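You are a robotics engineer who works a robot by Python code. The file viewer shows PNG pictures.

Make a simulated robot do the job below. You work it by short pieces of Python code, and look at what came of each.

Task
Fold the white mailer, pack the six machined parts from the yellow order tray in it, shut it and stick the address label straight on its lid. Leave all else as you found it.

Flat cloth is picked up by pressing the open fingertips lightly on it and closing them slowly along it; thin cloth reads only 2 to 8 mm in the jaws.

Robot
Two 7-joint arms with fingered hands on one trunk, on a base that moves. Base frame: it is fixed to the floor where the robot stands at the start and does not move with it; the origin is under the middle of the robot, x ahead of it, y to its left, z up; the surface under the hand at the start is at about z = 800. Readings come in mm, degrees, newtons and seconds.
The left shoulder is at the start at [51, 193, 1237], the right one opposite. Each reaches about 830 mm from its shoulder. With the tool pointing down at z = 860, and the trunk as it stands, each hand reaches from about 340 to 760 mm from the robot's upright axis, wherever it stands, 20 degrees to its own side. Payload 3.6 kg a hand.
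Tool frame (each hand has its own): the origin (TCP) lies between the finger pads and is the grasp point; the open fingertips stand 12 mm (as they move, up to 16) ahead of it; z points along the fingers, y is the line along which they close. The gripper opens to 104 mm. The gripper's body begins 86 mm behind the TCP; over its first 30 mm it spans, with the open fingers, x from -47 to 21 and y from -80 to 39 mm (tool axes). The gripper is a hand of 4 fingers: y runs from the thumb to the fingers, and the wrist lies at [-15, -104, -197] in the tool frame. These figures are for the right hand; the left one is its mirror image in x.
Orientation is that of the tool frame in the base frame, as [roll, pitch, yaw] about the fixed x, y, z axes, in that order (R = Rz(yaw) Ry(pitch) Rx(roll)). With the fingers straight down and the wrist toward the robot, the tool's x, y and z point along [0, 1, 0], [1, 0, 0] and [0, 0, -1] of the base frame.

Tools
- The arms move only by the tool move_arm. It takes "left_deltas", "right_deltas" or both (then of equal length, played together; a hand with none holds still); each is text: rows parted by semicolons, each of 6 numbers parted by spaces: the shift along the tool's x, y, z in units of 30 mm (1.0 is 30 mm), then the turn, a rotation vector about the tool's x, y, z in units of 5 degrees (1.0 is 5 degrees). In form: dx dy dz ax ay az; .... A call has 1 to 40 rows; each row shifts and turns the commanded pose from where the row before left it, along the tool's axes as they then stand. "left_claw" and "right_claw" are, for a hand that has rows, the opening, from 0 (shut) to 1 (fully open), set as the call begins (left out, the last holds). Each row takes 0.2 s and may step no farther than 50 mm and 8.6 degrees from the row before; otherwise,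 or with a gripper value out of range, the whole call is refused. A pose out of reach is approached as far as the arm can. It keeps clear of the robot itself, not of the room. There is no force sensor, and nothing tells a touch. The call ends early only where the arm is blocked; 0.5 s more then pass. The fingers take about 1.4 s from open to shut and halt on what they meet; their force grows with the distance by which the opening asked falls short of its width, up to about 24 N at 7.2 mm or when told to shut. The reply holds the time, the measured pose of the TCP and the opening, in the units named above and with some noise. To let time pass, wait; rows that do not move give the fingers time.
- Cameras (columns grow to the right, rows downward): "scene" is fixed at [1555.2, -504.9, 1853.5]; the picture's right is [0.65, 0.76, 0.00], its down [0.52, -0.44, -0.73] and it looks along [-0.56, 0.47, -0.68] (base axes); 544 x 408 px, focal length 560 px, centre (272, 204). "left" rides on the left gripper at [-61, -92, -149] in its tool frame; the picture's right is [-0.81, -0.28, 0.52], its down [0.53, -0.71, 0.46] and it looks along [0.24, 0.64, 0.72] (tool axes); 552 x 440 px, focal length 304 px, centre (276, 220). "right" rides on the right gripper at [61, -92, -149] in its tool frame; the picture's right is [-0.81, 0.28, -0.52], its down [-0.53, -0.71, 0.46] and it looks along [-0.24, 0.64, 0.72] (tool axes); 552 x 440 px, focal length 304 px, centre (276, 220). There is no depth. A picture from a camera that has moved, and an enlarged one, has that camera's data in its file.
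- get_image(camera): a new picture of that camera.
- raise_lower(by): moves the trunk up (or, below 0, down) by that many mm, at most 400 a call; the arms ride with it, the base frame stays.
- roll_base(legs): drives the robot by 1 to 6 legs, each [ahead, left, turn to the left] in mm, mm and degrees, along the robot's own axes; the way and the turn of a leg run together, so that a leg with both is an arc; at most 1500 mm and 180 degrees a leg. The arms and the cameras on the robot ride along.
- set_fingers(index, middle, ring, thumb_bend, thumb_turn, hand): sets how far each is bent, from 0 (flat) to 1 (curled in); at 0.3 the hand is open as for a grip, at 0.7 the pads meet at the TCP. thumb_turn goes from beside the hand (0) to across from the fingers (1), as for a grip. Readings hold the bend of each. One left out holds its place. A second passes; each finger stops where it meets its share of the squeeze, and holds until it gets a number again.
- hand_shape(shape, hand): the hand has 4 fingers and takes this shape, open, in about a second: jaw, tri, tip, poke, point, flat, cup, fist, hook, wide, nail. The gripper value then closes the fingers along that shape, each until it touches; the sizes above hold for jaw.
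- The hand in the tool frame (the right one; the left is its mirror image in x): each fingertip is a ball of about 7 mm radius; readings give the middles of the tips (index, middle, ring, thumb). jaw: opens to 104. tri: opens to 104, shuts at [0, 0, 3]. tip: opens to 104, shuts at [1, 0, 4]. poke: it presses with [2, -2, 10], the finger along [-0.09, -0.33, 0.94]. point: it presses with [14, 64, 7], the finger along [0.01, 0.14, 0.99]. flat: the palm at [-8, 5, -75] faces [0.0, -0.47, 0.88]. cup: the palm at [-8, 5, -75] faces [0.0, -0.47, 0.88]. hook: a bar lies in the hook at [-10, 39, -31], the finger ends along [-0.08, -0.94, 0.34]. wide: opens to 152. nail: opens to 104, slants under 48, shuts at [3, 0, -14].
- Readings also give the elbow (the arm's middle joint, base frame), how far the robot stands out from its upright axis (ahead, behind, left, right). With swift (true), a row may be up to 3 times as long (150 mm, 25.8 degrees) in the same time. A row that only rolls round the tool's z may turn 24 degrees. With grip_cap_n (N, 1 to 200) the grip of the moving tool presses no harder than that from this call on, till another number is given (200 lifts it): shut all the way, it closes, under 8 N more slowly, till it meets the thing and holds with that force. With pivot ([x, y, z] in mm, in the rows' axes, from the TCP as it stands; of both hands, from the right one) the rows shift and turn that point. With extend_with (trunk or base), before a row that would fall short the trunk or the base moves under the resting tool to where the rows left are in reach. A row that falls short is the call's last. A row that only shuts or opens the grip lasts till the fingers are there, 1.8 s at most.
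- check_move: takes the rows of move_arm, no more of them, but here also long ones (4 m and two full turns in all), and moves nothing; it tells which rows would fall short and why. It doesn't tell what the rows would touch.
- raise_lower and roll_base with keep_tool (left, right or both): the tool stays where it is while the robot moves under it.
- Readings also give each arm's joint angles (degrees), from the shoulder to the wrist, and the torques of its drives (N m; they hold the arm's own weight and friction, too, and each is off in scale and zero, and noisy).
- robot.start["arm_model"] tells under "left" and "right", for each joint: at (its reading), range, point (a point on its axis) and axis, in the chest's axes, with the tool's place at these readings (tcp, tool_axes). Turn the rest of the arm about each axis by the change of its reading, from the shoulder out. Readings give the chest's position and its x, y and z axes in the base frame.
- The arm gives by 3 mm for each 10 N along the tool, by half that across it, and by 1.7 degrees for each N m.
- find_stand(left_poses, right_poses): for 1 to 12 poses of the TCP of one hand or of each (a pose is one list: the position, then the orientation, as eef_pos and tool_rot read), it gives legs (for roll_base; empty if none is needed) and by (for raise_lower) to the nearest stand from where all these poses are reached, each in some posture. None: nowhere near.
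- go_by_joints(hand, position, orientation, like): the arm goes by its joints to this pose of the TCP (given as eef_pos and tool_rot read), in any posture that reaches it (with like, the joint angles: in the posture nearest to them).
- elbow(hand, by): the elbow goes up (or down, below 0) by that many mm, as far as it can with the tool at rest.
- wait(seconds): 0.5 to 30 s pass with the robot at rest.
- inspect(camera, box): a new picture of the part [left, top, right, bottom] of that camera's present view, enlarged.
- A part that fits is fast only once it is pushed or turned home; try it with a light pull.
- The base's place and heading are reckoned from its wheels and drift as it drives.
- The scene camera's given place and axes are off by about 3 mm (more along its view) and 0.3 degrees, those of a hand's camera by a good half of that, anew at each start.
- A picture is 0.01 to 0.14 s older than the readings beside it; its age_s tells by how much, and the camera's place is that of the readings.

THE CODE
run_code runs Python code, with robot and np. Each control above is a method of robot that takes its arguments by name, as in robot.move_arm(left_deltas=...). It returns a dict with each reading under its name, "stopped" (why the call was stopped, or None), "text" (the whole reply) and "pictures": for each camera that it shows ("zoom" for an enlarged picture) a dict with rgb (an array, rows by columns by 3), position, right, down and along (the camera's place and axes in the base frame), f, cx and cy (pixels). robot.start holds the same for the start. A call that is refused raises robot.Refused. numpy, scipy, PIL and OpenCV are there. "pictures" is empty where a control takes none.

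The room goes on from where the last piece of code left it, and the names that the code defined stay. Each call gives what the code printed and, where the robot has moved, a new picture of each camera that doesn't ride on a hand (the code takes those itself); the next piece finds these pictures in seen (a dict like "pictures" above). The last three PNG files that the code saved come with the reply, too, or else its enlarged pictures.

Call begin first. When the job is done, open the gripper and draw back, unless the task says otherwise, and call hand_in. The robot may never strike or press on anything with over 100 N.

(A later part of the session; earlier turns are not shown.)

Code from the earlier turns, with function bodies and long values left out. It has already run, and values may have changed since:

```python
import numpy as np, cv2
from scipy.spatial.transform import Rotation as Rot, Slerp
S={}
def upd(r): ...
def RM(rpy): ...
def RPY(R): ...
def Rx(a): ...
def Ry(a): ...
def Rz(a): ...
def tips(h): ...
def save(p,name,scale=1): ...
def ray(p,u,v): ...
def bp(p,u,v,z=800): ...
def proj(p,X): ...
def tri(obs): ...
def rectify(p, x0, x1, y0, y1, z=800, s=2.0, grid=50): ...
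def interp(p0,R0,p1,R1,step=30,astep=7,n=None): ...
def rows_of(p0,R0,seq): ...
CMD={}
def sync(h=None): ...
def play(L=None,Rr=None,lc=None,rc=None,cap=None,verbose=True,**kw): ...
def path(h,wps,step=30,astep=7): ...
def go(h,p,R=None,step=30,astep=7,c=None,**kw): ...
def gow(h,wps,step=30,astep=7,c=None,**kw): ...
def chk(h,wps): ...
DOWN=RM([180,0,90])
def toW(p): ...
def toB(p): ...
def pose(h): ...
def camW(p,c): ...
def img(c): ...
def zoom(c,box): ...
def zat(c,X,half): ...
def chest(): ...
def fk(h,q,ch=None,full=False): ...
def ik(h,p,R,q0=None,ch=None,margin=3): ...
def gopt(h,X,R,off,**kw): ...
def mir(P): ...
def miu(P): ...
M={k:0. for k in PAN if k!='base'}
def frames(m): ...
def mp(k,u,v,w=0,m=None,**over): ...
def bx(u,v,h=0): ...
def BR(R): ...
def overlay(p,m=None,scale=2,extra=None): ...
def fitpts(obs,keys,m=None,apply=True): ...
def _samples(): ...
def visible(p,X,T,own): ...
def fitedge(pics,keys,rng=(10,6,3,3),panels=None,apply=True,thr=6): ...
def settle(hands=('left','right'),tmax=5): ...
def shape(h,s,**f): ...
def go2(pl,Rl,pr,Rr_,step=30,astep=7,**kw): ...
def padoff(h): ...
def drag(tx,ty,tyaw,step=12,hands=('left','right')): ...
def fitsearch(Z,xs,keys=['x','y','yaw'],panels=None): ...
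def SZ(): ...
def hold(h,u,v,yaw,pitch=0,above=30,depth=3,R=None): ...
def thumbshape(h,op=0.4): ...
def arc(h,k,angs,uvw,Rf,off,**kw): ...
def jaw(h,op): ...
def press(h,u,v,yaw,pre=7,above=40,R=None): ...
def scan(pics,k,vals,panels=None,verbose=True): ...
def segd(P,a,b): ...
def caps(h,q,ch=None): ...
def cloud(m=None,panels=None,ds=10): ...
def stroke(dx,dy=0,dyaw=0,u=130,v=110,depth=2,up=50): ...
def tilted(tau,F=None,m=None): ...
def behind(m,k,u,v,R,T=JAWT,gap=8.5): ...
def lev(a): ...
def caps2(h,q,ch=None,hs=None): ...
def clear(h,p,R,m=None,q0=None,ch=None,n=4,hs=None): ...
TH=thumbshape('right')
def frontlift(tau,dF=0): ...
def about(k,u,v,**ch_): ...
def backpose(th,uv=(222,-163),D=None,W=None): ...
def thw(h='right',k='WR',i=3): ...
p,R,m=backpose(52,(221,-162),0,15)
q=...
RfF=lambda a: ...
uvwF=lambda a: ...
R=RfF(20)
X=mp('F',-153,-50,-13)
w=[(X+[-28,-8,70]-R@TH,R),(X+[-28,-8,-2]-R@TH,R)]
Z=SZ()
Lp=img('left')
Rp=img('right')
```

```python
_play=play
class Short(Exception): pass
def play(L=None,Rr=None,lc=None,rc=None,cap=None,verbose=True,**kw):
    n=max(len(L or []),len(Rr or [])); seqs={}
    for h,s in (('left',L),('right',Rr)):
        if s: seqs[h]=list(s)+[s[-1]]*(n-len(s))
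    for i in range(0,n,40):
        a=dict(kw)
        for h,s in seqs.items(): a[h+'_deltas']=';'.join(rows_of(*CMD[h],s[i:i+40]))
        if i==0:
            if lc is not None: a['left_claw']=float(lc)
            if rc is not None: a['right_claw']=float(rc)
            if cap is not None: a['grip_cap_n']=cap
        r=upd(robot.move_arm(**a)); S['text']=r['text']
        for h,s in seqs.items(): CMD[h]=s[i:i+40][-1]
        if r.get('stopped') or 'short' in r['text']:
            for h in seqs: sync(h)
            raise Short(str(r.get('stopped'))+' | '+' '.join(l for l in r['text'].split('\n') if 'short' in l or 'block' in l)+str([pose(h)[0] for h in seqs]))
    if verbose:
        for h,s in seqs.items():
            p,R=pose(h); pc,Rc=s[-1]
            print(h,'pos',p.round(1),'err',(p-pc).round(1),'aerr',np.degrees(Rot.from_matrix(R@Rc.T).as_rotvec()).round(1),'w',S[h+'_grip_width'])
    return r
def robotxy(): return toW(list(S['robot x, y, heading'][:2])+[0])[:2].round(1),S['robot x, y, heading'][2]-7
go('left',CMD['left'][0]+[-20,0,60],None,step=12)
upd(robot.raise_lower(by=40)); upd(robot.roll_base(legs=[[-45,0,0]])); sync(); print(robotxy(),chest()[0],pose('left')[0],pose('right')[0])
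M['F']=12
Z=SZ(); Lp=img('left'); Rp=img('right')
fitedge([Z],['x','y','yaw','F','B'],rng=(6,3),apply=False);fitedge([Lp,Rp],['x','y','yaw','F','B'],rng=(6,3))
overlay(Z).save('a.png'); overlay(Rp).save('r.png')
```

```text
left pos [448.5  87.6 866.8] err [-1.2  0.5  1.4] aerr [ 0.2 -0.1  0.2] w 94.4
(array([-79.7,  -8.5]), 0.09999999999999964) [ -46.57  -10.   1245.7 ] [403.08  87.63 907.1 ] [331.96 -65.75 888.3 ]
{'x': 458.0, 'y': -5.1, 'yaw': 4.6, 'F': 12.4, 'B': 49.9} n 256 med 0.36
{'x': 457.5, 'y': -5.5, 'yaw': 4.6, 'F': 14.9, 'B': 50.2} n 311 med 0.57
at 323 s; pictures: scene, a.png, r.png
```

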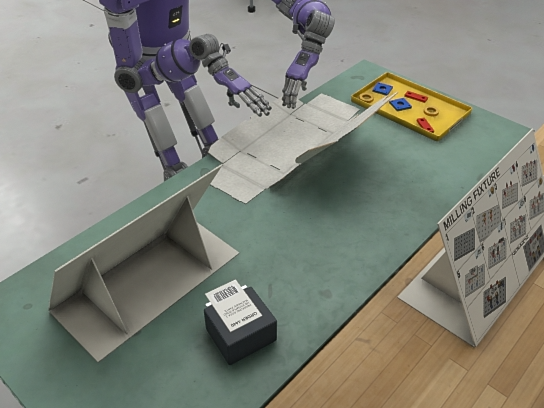

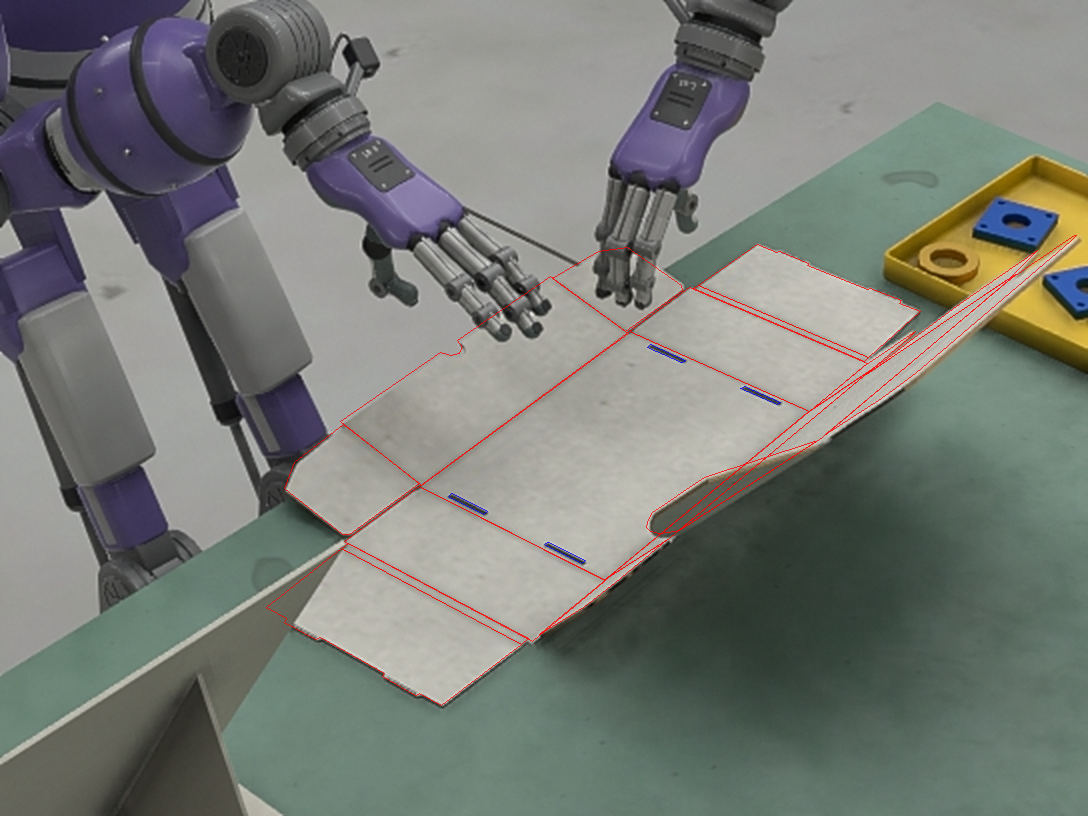

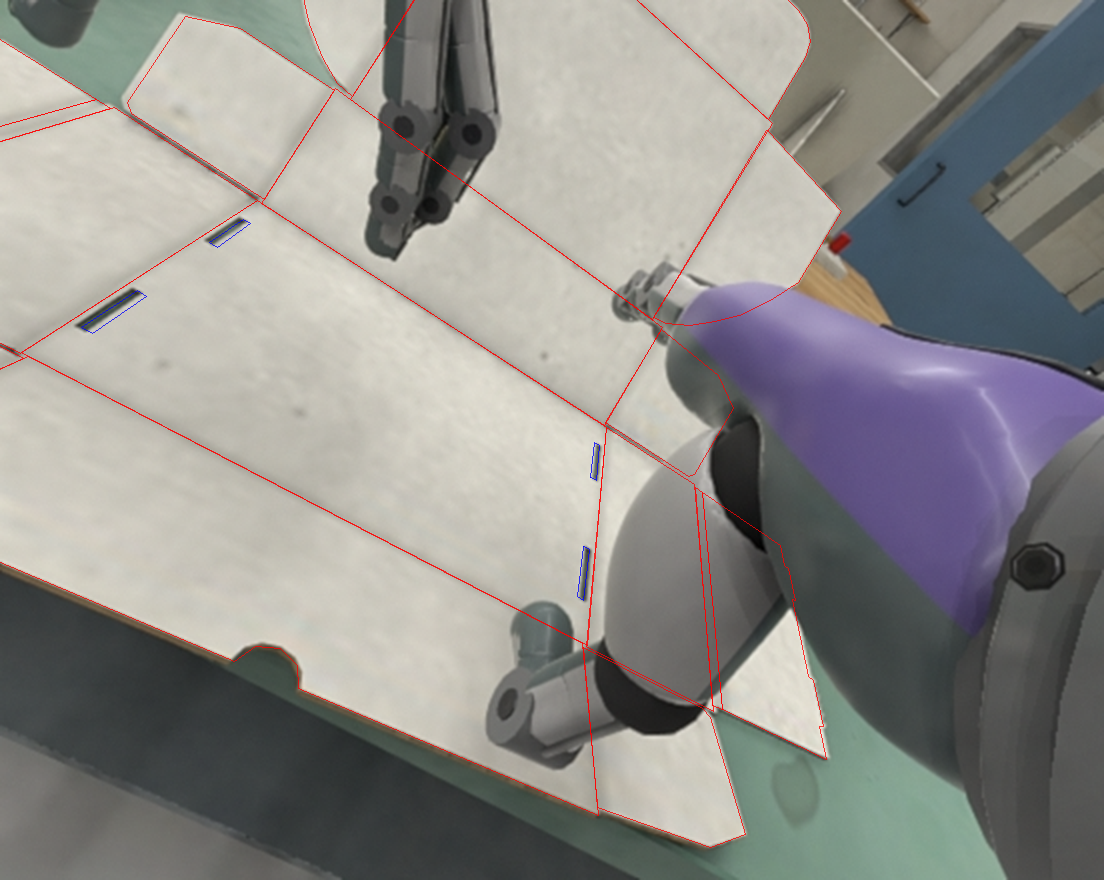

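```python
M['F']=13.5
press('left',20,90,-85,pre=8,above=30)
RfF=lambda a:BR(Rz(np.interp(a,[20,70],[8,-3]))@Ry(np.interp(a,[20,90,130],[-16,-12,-3]))@DOWN)
uvwF=lambda a:(np.interp(a,[20,50],[-154,-150]),-45,-9)
R=RfF(13); X=mp('F',-155,-45,-11); print(X)
w=[(X+[-28,-3,60]-R@TH,R),(X+[-28,-3,-2]-R@TH,R)]
t=chk('right',w); print(t[:200]); assert 'every row' in t
gow('right',w,step=20); sync('right')
gopt('right',X,R,TH,step=10)
arc('right','F',[18,25,32,40],uvwF,RfF,TH)
M['F']=38; overlay(SZ()).save('a.png')
```

```text
left pos [472.7  84.1 813.1] err [ 2.5 -1.7  7.4] aerr [-0.8 -0.5 -0.2] w 92.9
[[475.0, 29.7, 811.0], [491.1, 33.1, 810.9], [508.6, 34.4, 814.4], [462.6, 137.9, 809.2]] [65.2, 21.5, -42.3, 61.0, 75.5, -69.9, -65.9] [10.73, 1.84, 1.43, 2.49, -0.75, 0.18, -0.12]
[305.96 -62.88 807.15]
every row is in reach
right fingertips at the last pose, as now bent (base frame): [[457.0, 405.0, 849.0], [475.0, 389.0, 847.0], [475.0, 365.0, 851.0], [350.0, 356.0, 805.0]]
right pos [308.1 -59.3 798.8] err [-1.1  0.2  0.6] aerr [-0.1 -0.   0.2] w 110.4
right pos [337.4 -56.  800. ] err [ 0.2  0.5 -0.2] aerr [-0.1 -0.  -0.3] w 110.4
right pos [352.  -59.  829.5] err [ 0.6 -1.2 -0.1] aerr [ 0.  -0.1 -0.3] w 111.4
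at 331 s; pictures: scene, a.png
```

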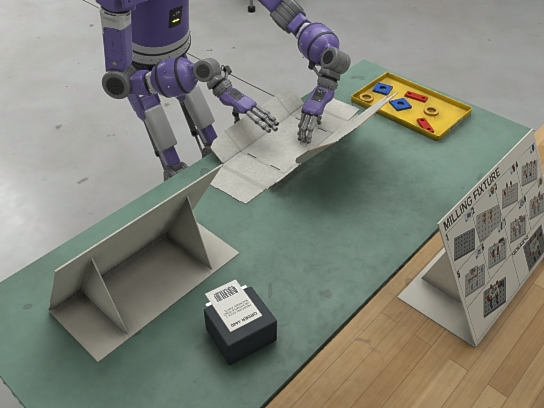

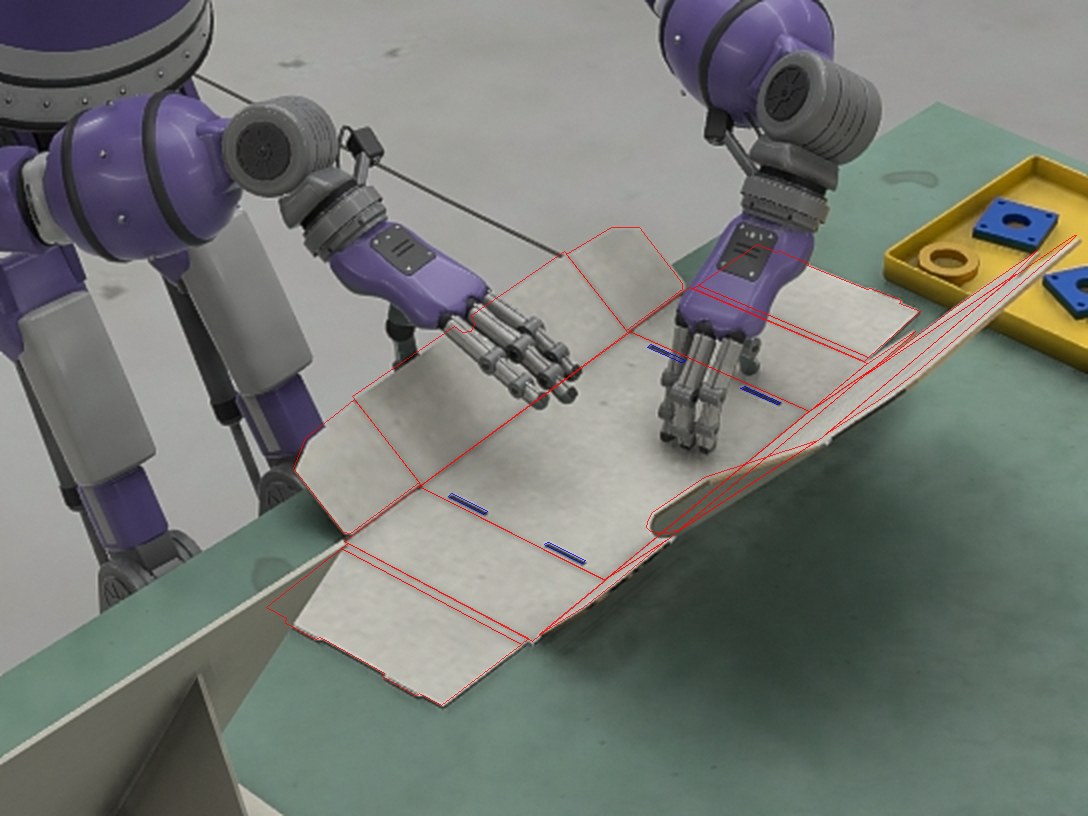

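```python
arc('right','F',np.arange(48,130,8),uvwF,RfF,TH); print(S['right_joint torques'],S['right_fingertips'][3])
Z=SZ(); Lp=img('left'); scan([Z,Lp],'F',np.arange(105,132,1.),['F','FL','FR']); fitedge([Z,Lp],['x','y','yaw','F'],rng=(5,3)); overlay(Lp).save('b.png'); overlay(Z).save('a.png')
arc('right','F',[120,110,100,90,80,70,62],uvwF,RfF,TH)
Z=SZ(); Lp=img('left'); Rp=img('right'); scan([Z,Rp],'F',np.arange(60,110,1.),['F','FL','FR']); fitedge([Z,Lp,Rp],['x','y','yaw','F'],rng=(5,3)); overlay(Z).save('c.png')
```

```text
right pos [437.7 -54.7 847.2] err [-1.1 -0.4  2.7] aerr [-0.  0. -0.] w 113.5
[10.92, -1.67, 3.28, 4.43, -0.85, 1.6, 0.2] [0.5, -31.9, -14.0]
scan F 127.0
{'x': 458.5, 'y': -6.7, 'yaw': 5.2, 'F': 125.8} n 204 med 0.75
right pos [370.5 -61.4 846.8] err [-0.7 -0.2  0.5] aerr [-0.   0.3 -0.1] w 110.5
scan F 83.0
{'x': 460.5, 'y': -6.2, 'yaw': 5.8, 'F': 81.6} n 321 med 0.58
at 335 s; pictures: scene, b.png, a.png, c.png
```

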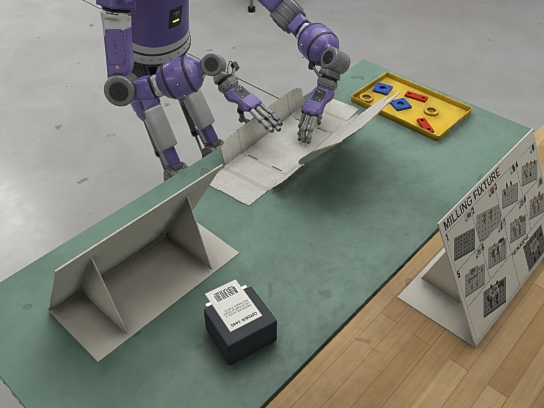

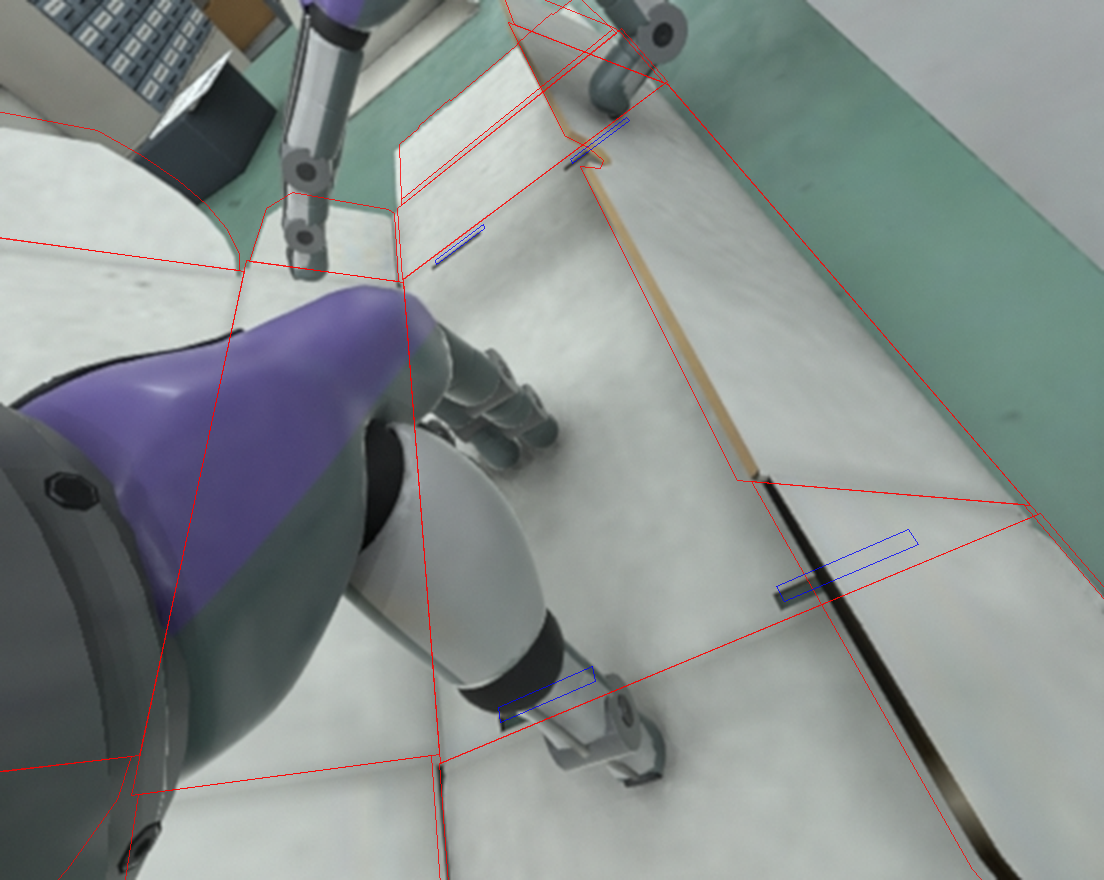

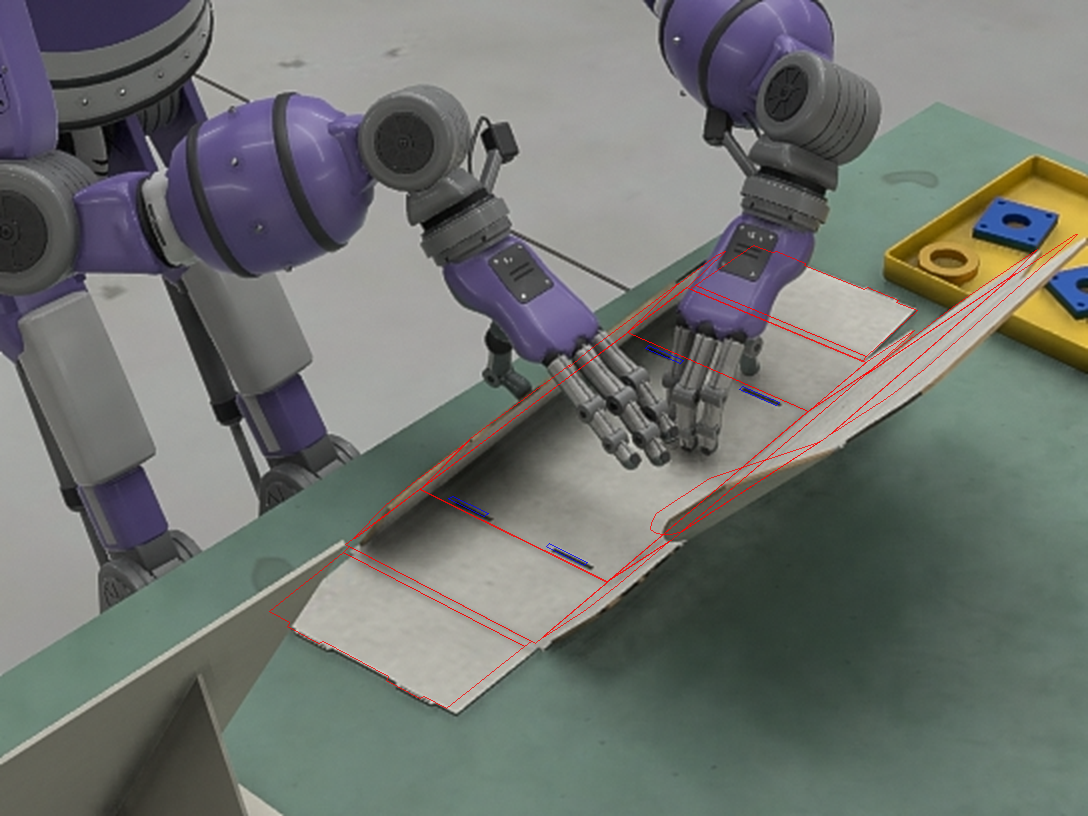

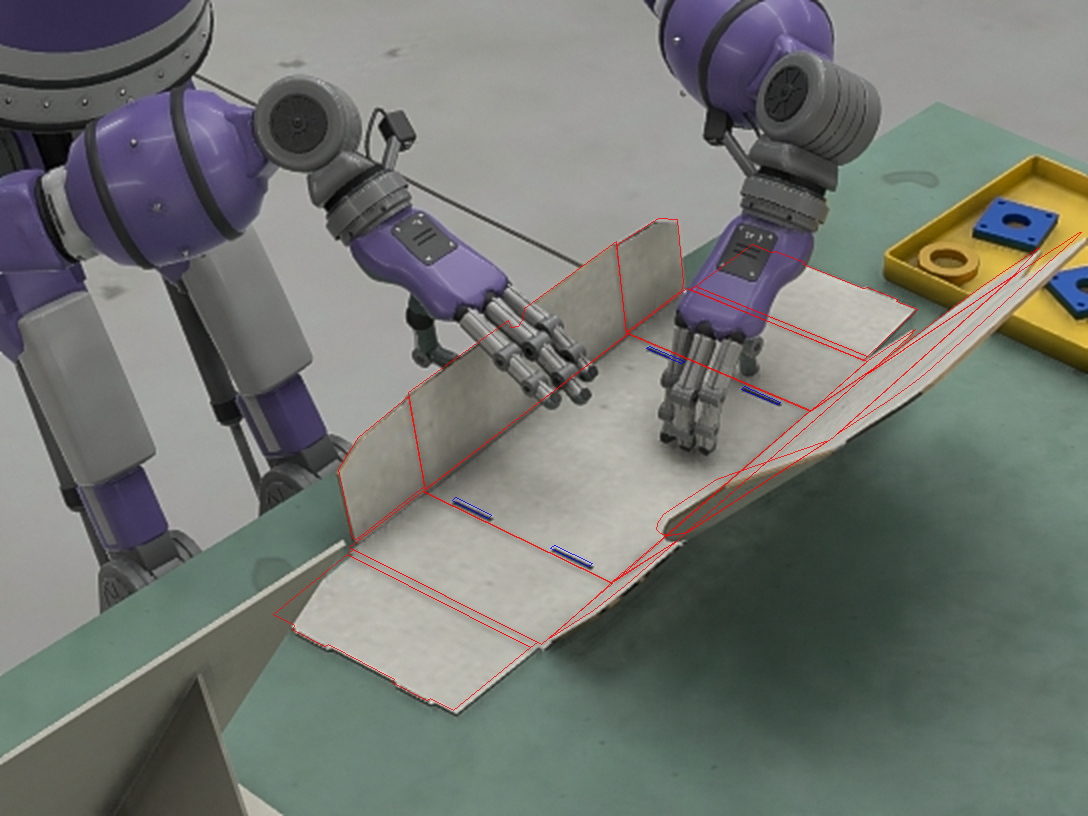

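```python
fitedge([Z,Lp,Rp],['x','y','yaw','F','B','WR'],rng=(6,4,3))
arc('right','F',[72,80,88,96,104,112,120,127,133],uvwF,RfF,TH); print(S['right_joint torques'],S['right_fingertips'][3])
arc('right','F',[125,115,105,95,85,75,66],uvwF,RfF,TH)
Z=SZ(); Lp=img('left'); Rp=img('right'); scan([Z,Rp],'F',np.arange(70,110,1.),['F','FL','FR']); fitedge([Z,Lp,Rp],['x','y','yaw','F','B'],rng=(8,5,3)); overlay(Z).save('c.png'); overlay(Lp).save('l.png')
```

```text
{'x': 463.5, 'y': -6.8, 'yaw': 5.9, 'F': 79.2, 'B': 50.6, 'WR': 17.0} n 385 med 0.57
right pos [449.6 -56.5 841.5] err [-1.  -1.   0.3] aerr [ 0.2 -0.1 -0.3] w 113.6
[10.82, -0.79, 3.31, 3.76, -0.68, 1.19, 0.08] [0.4, -31.7, -13.8]
right pos [381.4 -61.6 849.4] err [0.9 0.8 0.6] aerr [-0.   0.1 -0.3] w 110.8
scan F 90.0
{'x': 464.1, 'y': -7.5, 'yaw': 7.1, 'F': 88.7, 'B': 49.3} n 422 med 0.8
at 339 s; pictures: scene, c.png, l.png
```

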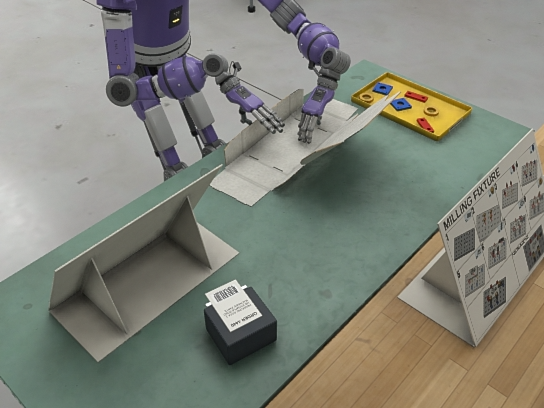

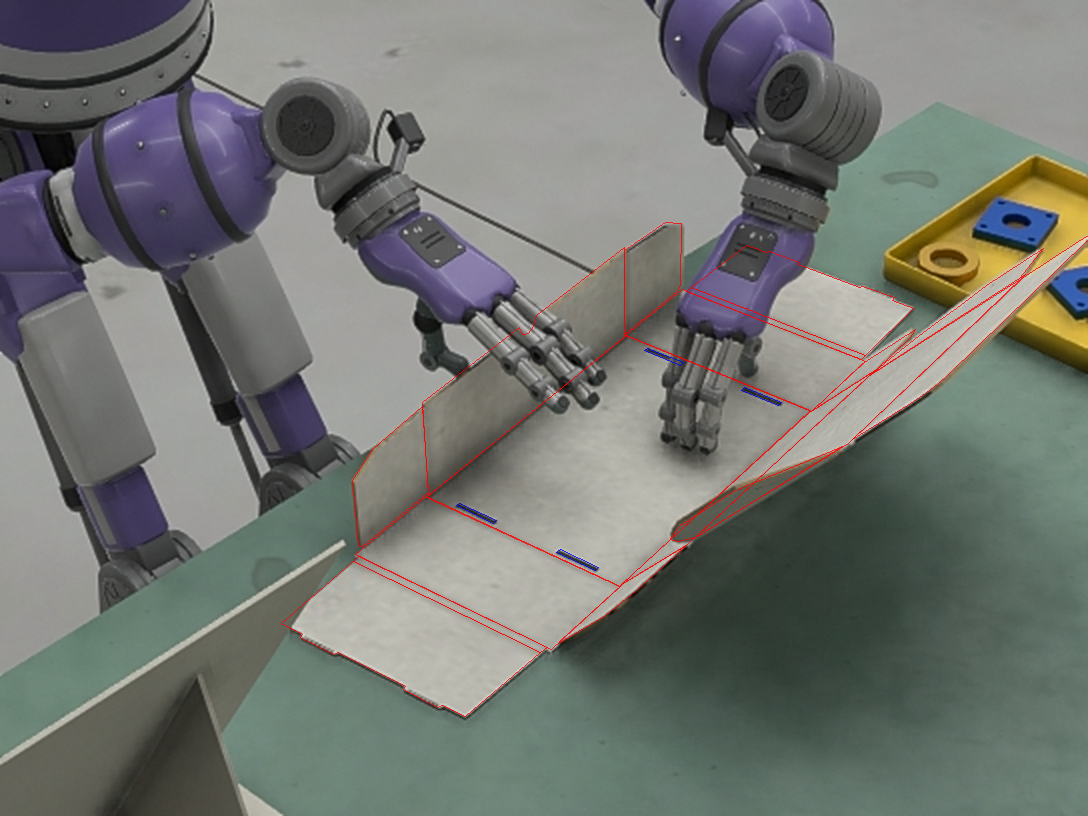

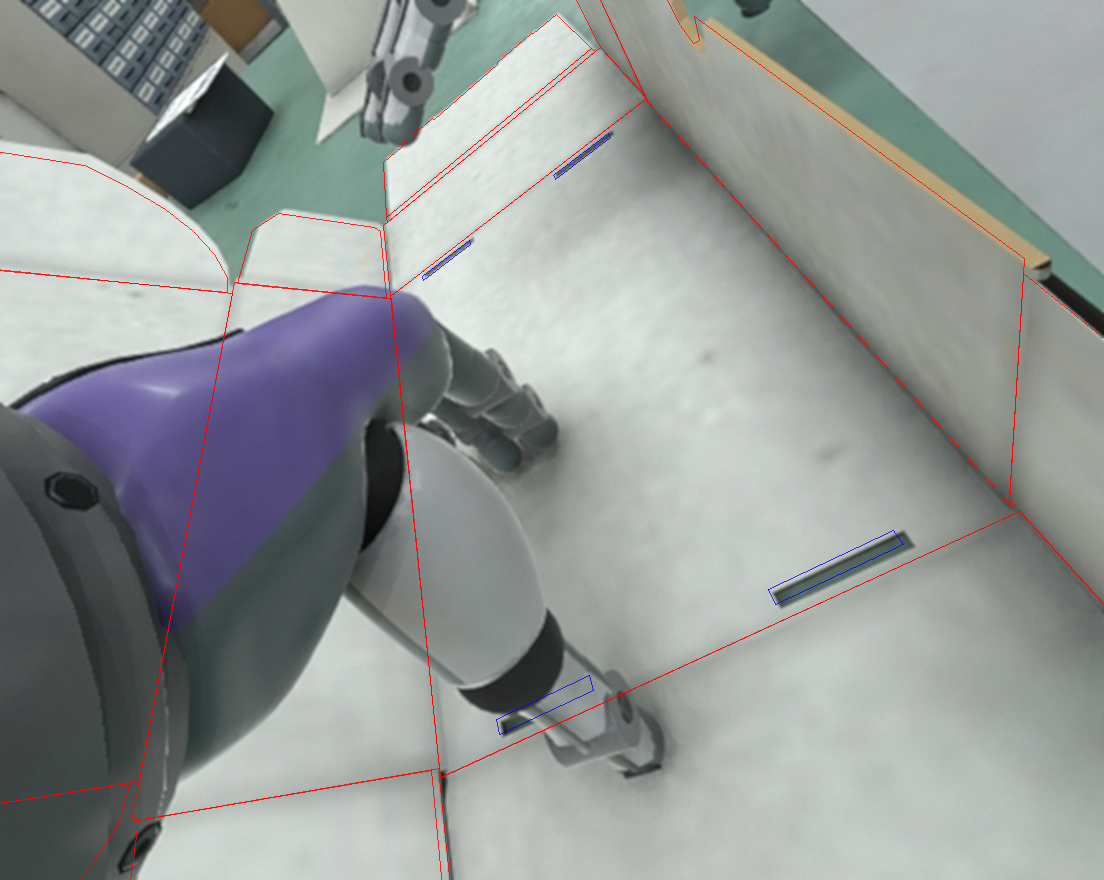

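```python
go('left',CMD['left'][0]+[0,0,20],None,step=8,verbose=False)
go2(bx(0,255,125),BR(Rz(-30)@DOWN),bx(-100,-170,150),BR(Rz(0)@Rx(20)@DOWN))
Z=SZ(); Lp=img('left'); Rp=img('right'); fitedge([Z,Lp,Rp],['x','y','yaw','F','B','WR'],rng=(5,3))
m=dict(M);m.update(B=132,D=12)
print(clear('left',bx(0,255,13),BR(Rz(-30)@DOWN),m,hs='jaw',n=14))
def cuppose(th,u,D,al=65,ga=-10,v=-138,gap=8.5,rho=0):
    m=dict(M);m.update(B=th,D=D); R=BR(Ry(-rho)@Rz(ga)@Rx(al)@DOWN); return behind(m,'WR',u,v,R,gap=gap),R,m
q=np.array([50,25,-10,70,75,-50,20.])
for th,u,D in ((50,245,0),(70,250,3),(90,250,8),(110,240,12),(132,228,12)):
    p,R,m=cuppose(th,u,D); o=clear('right',p,R,m,q,hs='jaw',n=6); q=o[0]; print(th,p,o)
```

```text
left pos [432.2 244.7 926.5] err [-0.4 -0.8  1.5] aerr [-0.2  0.1 -0.2] w 94.6
right pos [ 384.7 -188.1  951.8] err [-1.1  0.4  1.8] aerr [ 0.1  0.1 -0.3] w 110.8
{'x': 463.3, 'y': -7.3, 'yaw': 7.1, 'F': 89.6, 'B': 49.2, 'WR': 19.2} n 513 med 0.6
(array([ 40.,  46., -30.,  95.,  48., -53.,   1.]), 0.0, [(1, 'idx1', 'L2'), (1, 'mid1', 'L2'), (2, 'th2', 'L2'), (3, 'ring1', 'L2'), (11, 'idx0', 'BL'), (26, 'th1', 'L2'), (27, 'mid0', 'BL'), (39, 'palmA', 'BL'), (44, 'ring0', 'BL'), (56, 'cam', 'WL'), (56, 'th0', 'L2'), (59, 'palmB', 'BL'), (74, 'flange', 'WL'), (84, 'wrist', 'WL')])
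50 [ 616.97 -119.81  927.97] (array([ 70.,  12.,  -7.,  35.,  84., -53.,  -9.]), 0.0, [(-6, 'idx0', 'WR'), (-5, 'idx1', 'WR'), (-1, 'mid0', 'WR'), (8, 'mid1', 'WR'), (10, 'ring0', 'WR'), (15, 'palmB', 'WR')])
70 [ 564.07 -124.72  967.1 ] (array([ 55.,  18.,  -8.,  69.,  76., -56.,  14.]), 0.0, [(-7, 'idx0', 'WR'), (-3, 'mid0', 'WR'), (-1, 'idx1', 'WR'), (5, 'ring0', 'WR'), (7, 'mid1', 'WR'), (12, 'ring1', 'WR')])
90 [ 495.13 -131.37  976.73] (array([ 41.,  23.,  -4.,  91.,  74., -57.,  24.]), 0.0, [(-6, 'idx0', 'WR'), (-3, 'mid0', 'WR'), (1, 'idx1', 'WR'), (1, 'mid1', 'WR'), (1, 'palmA', 'WR'), (1, 'ring1', 'WR')])
110 [ 444.37 -139.36  954.13] (array([ 31.,  24.,  -1.,  99.,  76., -56.,  23.]), 0.0, [(1, 'ring1', 'WR'), (3, 'palmA', 'WR'), (5, 'mid1', 'WR'), (8, 'palmB', 'WR'), (9, 'mid0', 'WR'), (9, 'ring0', 'WR')])
132 [ 407.85 -145.03  915.95] (array([ 22.,  24.,   2., 101.,  79., -54.,  16.]), 0.0, [(1, 'ring1', 'WR'), (9, 'mid1', 'WR'), (13, 'palmB', 'WR'), (19, 'idx1', 'WR'), (19, 'ring0', 'WR'), (27, 'mid0', 'WR')])
at 343 s; pictures: scene, 467_zoom.png
```

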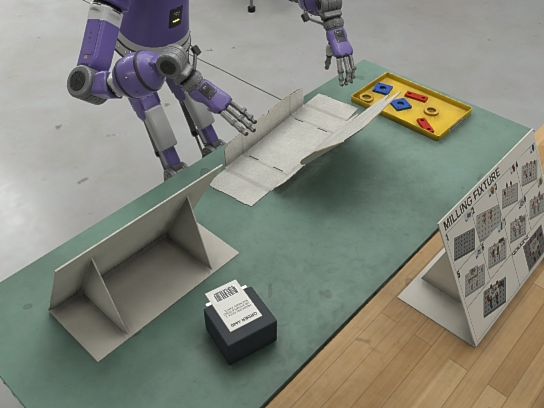

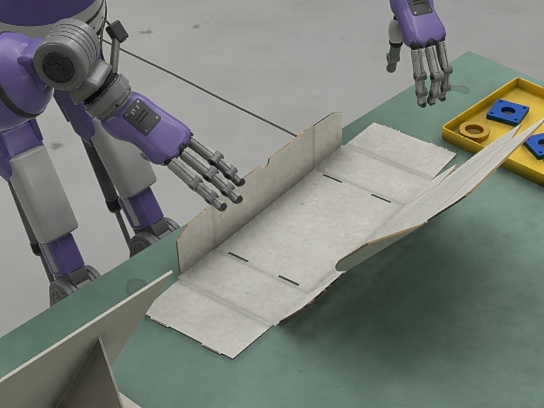

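```python
press('left',-8,256,-25,pre=8,above=40)
jaw('right',1.0); sync('right')
def cp(th,gap=8.5):
    return cuppose(th,np.interp(th,[50,85,132],[240,250,228]),np.interp(th,[60,100],[0,12]),al=72,ga=np.interp(th,[50,85],[-8,10]),gap=gap)
q=np.array([50,25,-10,70,75,-50,20.])
for th in (50,60,70,90,110,132):
    p,R,m=cp(th,20 if th==50 else 8.5); o=clear('right',p,R,m,q,hs='jaw',n=4); q=o[0]; print(th,p,o)
p,R,m=cp(49,20)
pre=p+BR(np.eye(3))@np.array([-12,-70,8.]); print(clear('right',pre,R,m,q,hs='jaw',n=6))
w=[(np.array([470,-230,960.]),R),(pre,R),(p,R)]
print(chk('right',w)[:300])
```

```text
left pos [426.6 244.6 813.4] err [ 2.8 -1.1  7. ] aerr [-0.1 -1.1 -0.3] w 93.6
[[475.9, 221.5, 811.5], [480.6, 239.1, 810.1], [487.3, 253.4, 814.8], [373.0, 261.4, 809.5]] [37.0, 45.5, -28.3, 98.2, 41.2, -53.0, 9.1] [5.9, 6.46, 2.51, 3.07, 0.02, -0.25, -0.01]
[[6.3, 58.2, 2.2], [-11.7, 59.3, 4.8], [-27.0, 59.4, 0.4], [-0.5, -58.6, 2.0]]
50 [ 622.53 -126.41  917.21] (array([ 79.,  12., -17.,  11., 108., -55., -27.]), 10.0, [(-4, 'idx0', 'WR'), (3, 'idx1', 'WR'), (8, 'mid0', 'WR'), (14, 'palmA', 'WR')])
60 [ 592.98 -130.99  944.57] (array([ 75.,  17., -20.,  24., 107., -61., -18.]), 0.0, [(-4, 'idx0', 'WR'), (1, 'idx1', 'WR'), (7, 'mid0', 'WR'), (10, 'mid1', 'WR')])
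70 [ 564.17 -139.04  962.94] (array([ 70.,  22., -21.,  39., 107., -65., -11.]), 0.0, [(0, 'idx0', 'WR'), (1, 'idx1', 'WR'), (7, 'mid1', 'WR'), (10, 'mid0', 'WR')])
90 [ 496.87 -153.38  974.53] (array([ 60.,  30., -20.,  58., 110., -70.,  -4.]), 0.0, [(1, 'idx1', 'WR'), (1, 'mid1', 'WR'), (3, 'ring1', 'WR'), (10, 'palmA', 'WR')])
110 [ 446.48 -160.71  952.37] (array([ 48.,  34., -17.,  71., 112., -67.,  -3.]), 0.0, [(1, 'ring1', 'WR'), (4, 'mid1', 'WR'), (9, 'idx1', 'WR'), (22, 'ring0', 'WR')])
132 [ 409.86 -166.69  916.04] (array([ 39.,  35., -15.,  75., 113., -66.,  -8.]), 0.0, [(1, 'ring1', 'WR'), (8, 'mid1', 'WR'), (18, 'idx1', 'WR'), (26, 'th1', 'WR')])
(array([ 79.,  18., -13.,  11., 105., -59., -26.]), 18.2, [(21, 'idx1', 'WR'), (30, 'mid1', 'WR'), (44, 'ring1', 'WR'), (55, 'wrist', 'STAND'), (59, 'idx0', 'WR'), (66, 'mid0', 'WR')])
right hand would fall short: row 2, 3 (row 2: the arm is stretched; short by 38.0 mm and 0.0 degrees; the last pose is in reach with the trunk moved by -150.0 mm; with extend_with the robot looks for a place from which the rows are in reach)
right fingertips at the last pose, as now bent (base frame
at 352 s; pictures: scene
```

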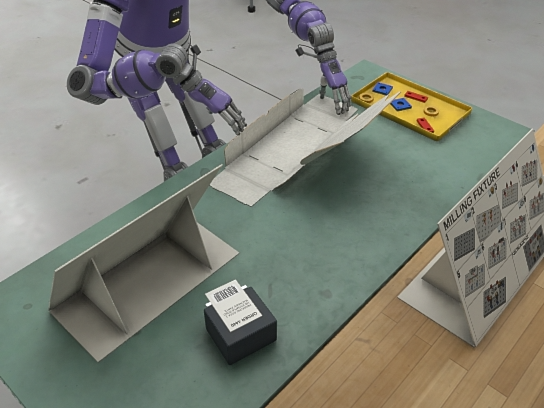

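```python
go('left',CMD['left'][0]+[-30,0,45],None,step=12,verbose=False)
upd(robot.roll_base(legs=[[55,0,0]])); sync(); print(robotxy())
Z=SZ(); Lp=img('left'); Rp=img('right'); fitedge([Z],['x','y','yaw'],rng=(5,3),apply=False); fitedge([Lp,Rp],['x','y','yaw'],rng=(6,3))
press('left',-8,256,-25,pre=8,above=30)
p,R,m=cp(49,24)
pre=p+BR(np.eye(3))@np.array([-14,-65,8.])
w=[(np.array([490,-215,960.]),R),(pre,R),(p,R)]
t=chk('right',w); print(t[:300]); assert 'every row' in t
gow('right',w[:2]); sync('right'); go('right',p,R,step=12); print(S['right_joint angles'])
overlay(SZ()).save('a.png'); overlay(img('right')).save('r.png')
```

```text
(array([-22.2,  -9.2]), 0.09999999999999964)
{'x': 464.4, 'y': -7.0, 'yaw': 7.0} n 262 med 0.59
{'x': 463.1, 'y': -8.6, 'yaw': 7.3} n 243 med 0.73
left pos [424.9 243.5 813.2] err [ 2.2 -0.8  7.7] aerr [-0.3 -1.   0.1] w 91.4
[[474.5, 220.9, 811.3], [478.1, 238.5, 811.0], [485.5, 253.0, 814.5], [373.1, 260.2, 808.6]] [25.3, 51.0, -24.5, 110.1, 37.1, -51.7, 16.8] [2.9, 6.34, 1.08, 1.52, 0.03, -0.89, -0.04]
every row is in reach
right fingertips at the last pose, as now bent (base frame): [[759.0, 349.0, 920.0], [761.0, 344.0, 903.0], [763.0, 336.0, 889.0], [643.0, 333.0, 914.0]]
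right pos [ 619.4 -191.8  923.5] err [-2.6  2.3  2.9] aerr [0.2 0.  0.3] w 95.8
right pos [ 627.8 -129.1  910.7] err [ 0.  -1.2 -1.9] aerr [-0.1 -0.   0. ] w 95.8
[60.7, 13.6, -2.6, 42.8, 89.8, -58.3, -10.7]
at 368 s; pictures: scene, a.png, r.png
```

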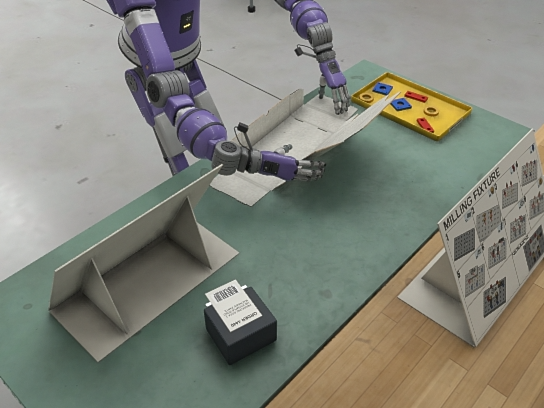

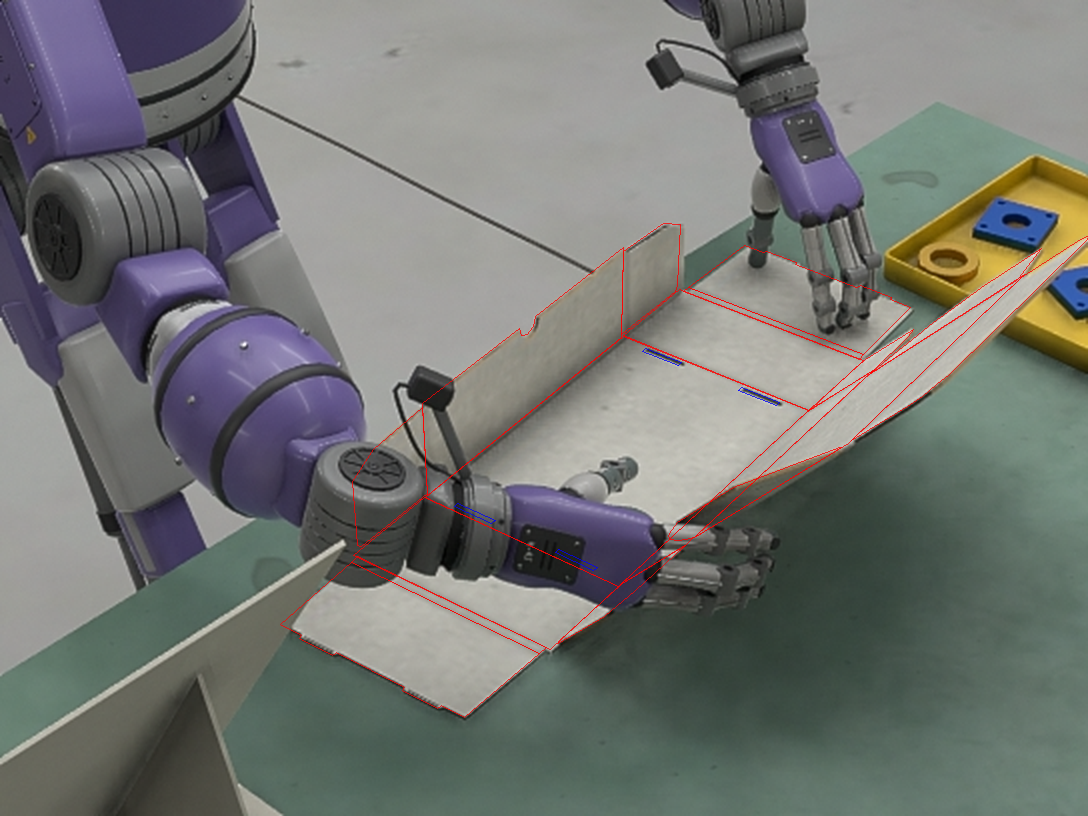

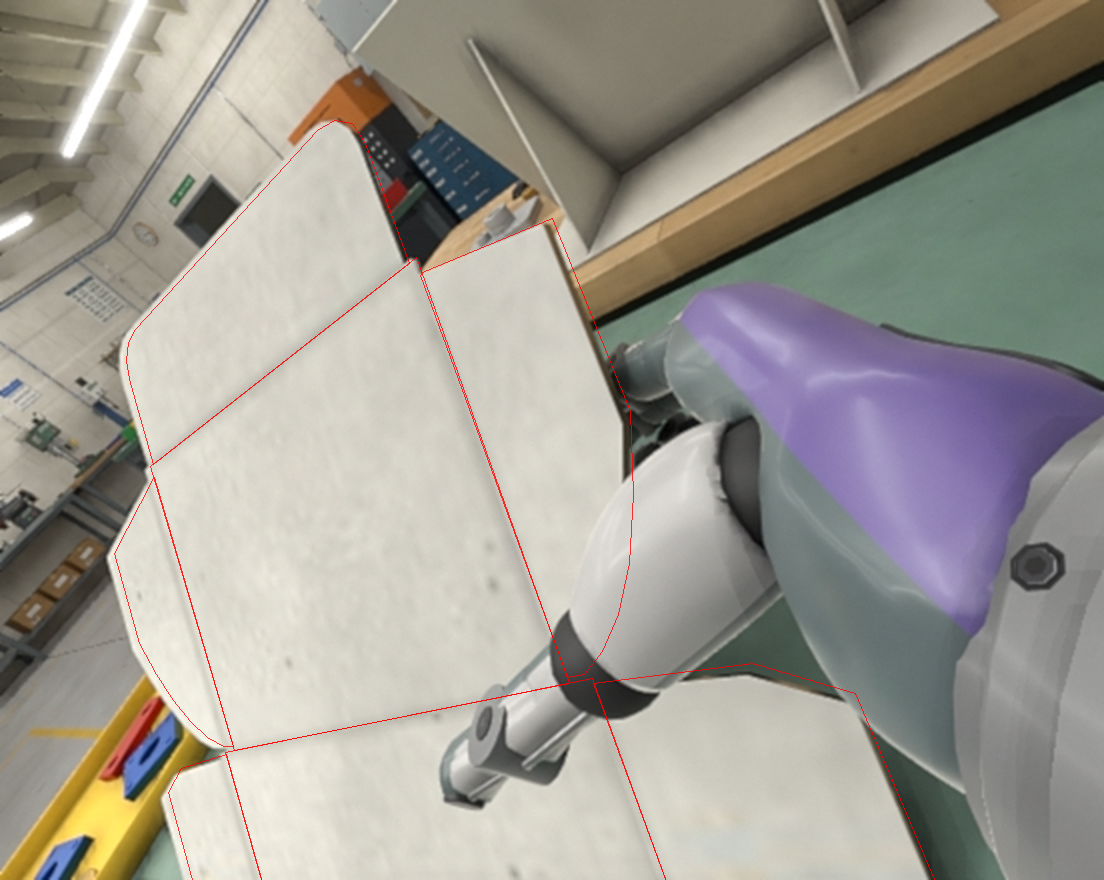

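```python
gow('right',[cp(t)[:2] for t in (52,58,64,70,77,84,91,98,104,110)],step=15)
M.update(B=108,D=10)
Z=SZ(); Lp=img('left'); Rp=img('right')
scan([Z,Lp],'B',np.arange(95,118,1.),['BL','BR']); scan([Z,Rp,Lp],'D',np.arange(-4,24,1.),['D','T','WL'])
fitedge([Z,Lp,Rp],['x','y','yaw','B','D','WR'],rng=(6,3)); overlay(Z).save('a.png'); overlay(Lp).save('l.png')
```

```text
right pos [ 448.1 -164.8  951.7] err [ 1.2 -2.8 -0.7] aerr [-0.2 -0.3 -0.6] w 95.4
scan B 111.0
scan D 5.0
{'x': 461.5, 'y': -6.6, 'yaw': 6.7, 'B': 112.3, 'D': 3.0, 'WR': 18.0} n 349 med 0.65
at 374 s; pictures: scene, a.png, l.png
```

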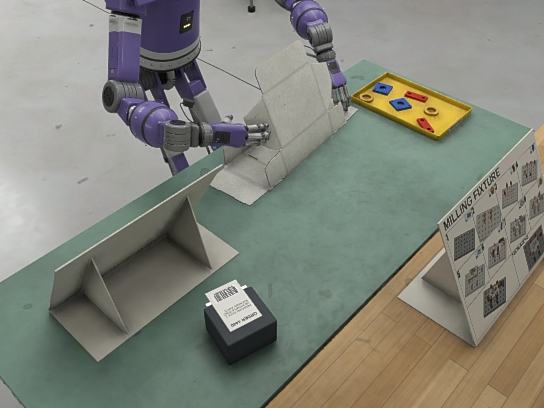

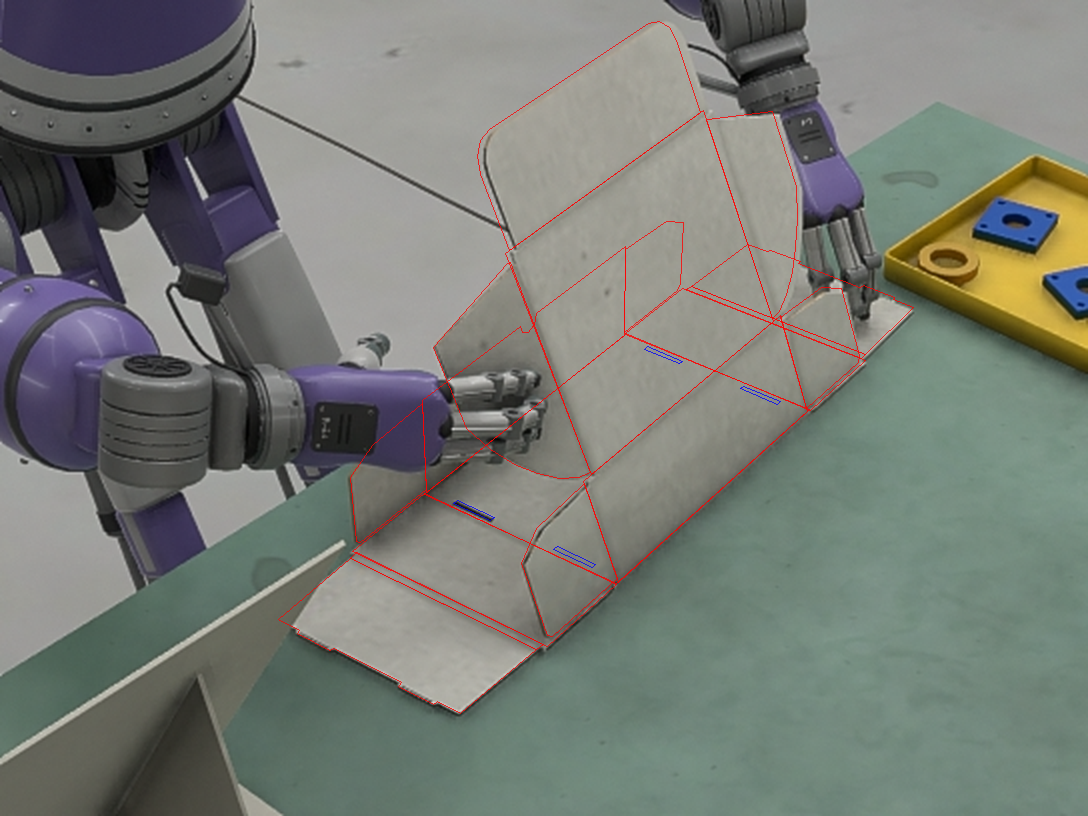

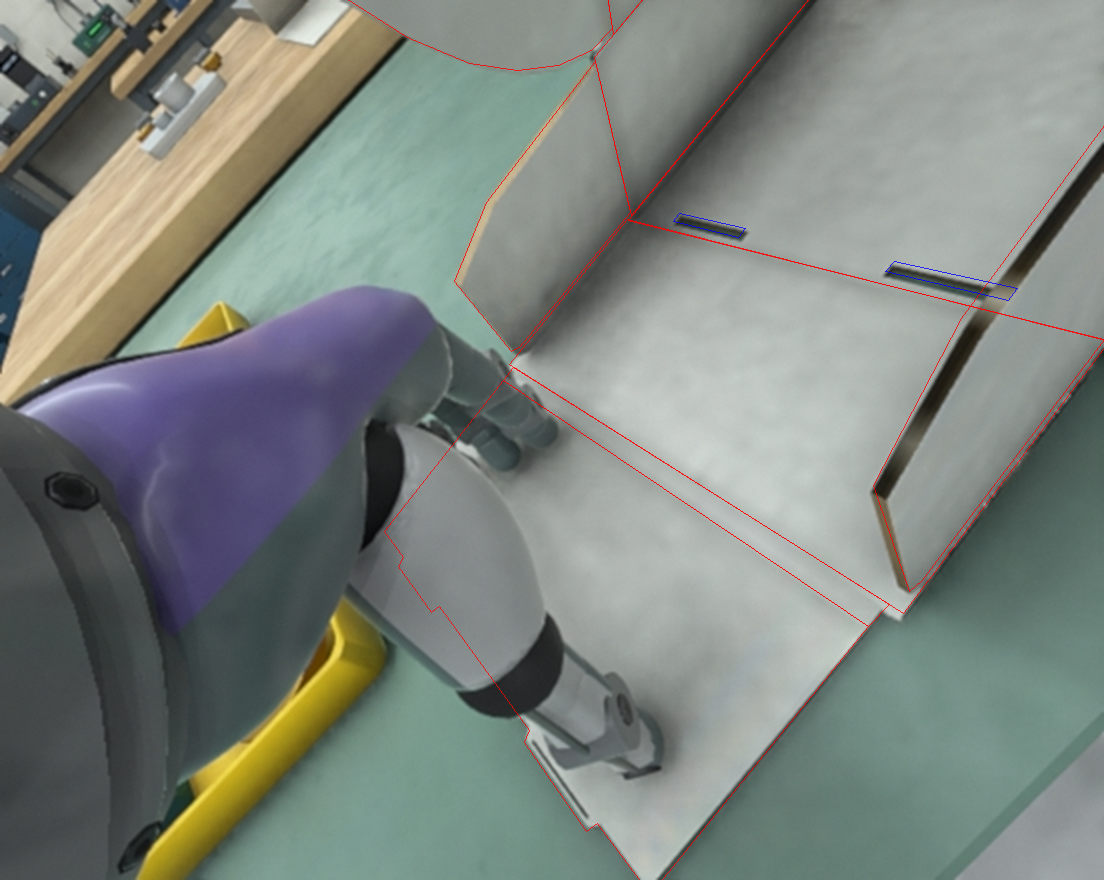

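```python
gow('right',[cp(t)[:2] for t in (115,120,125,129)],step=15)
M.update(B=130,D=5)
Z=SZ(); Lp=img('left'); Rp=img('right')
scan([Z,Lp],'B',np.arange(120,140,1.),['BL','BR']); fitedge([Z,Lp,Rp],['x','y','yaw','B','D','WR'],rng=(6,3)); overlay(Z).save('a.png')
gow('right',[cp(t)[:2] for t in (124,119,114,109,104,99,94,89,85,81,77,73)],step=8)
M.update(B=90,D=0)
Z=SZ(); Lp=img('left'); Rp=img('right')
scan([Z,Lp],'B',np.arange(75,105,1.),['BL','BR','D','T','WL']); fitedge([Z,Lp,Rp],['x','y','yaw','B','D','WR','F'],rng=(6,3)); overlay(Z).save('b.png'); overlay(Rp).save('r.png')
```

```text
right pos [ 411.9 -165.3  921.3] err [ 0.4 -0.6 -0.9] aerr [-0.3 -0.5 -0.5] w 95.4
scan B 128.0
{'x': 461.9, 'y': -7.1, 'yaw': 6.8, 'B': 127.8, 'D': 5.4, 'WR': 21.2} n 341 med 0.8
right pos [ 552.  -142.6  966.5] err [ 0.3 -0.4 -0.9] aerr [-0.1 -0.3 -0.1] w 95.4
scan B 96.0
{'x': 461.9, 'y': -6.8, 'yaw': 6.8, 'B': 98.7, 'D': -2.9, 'WR': 18.6, 'F': 89.5} n 363 med 0.79
at 386 s; pictures: scene, a.png, b.png, r.png
```

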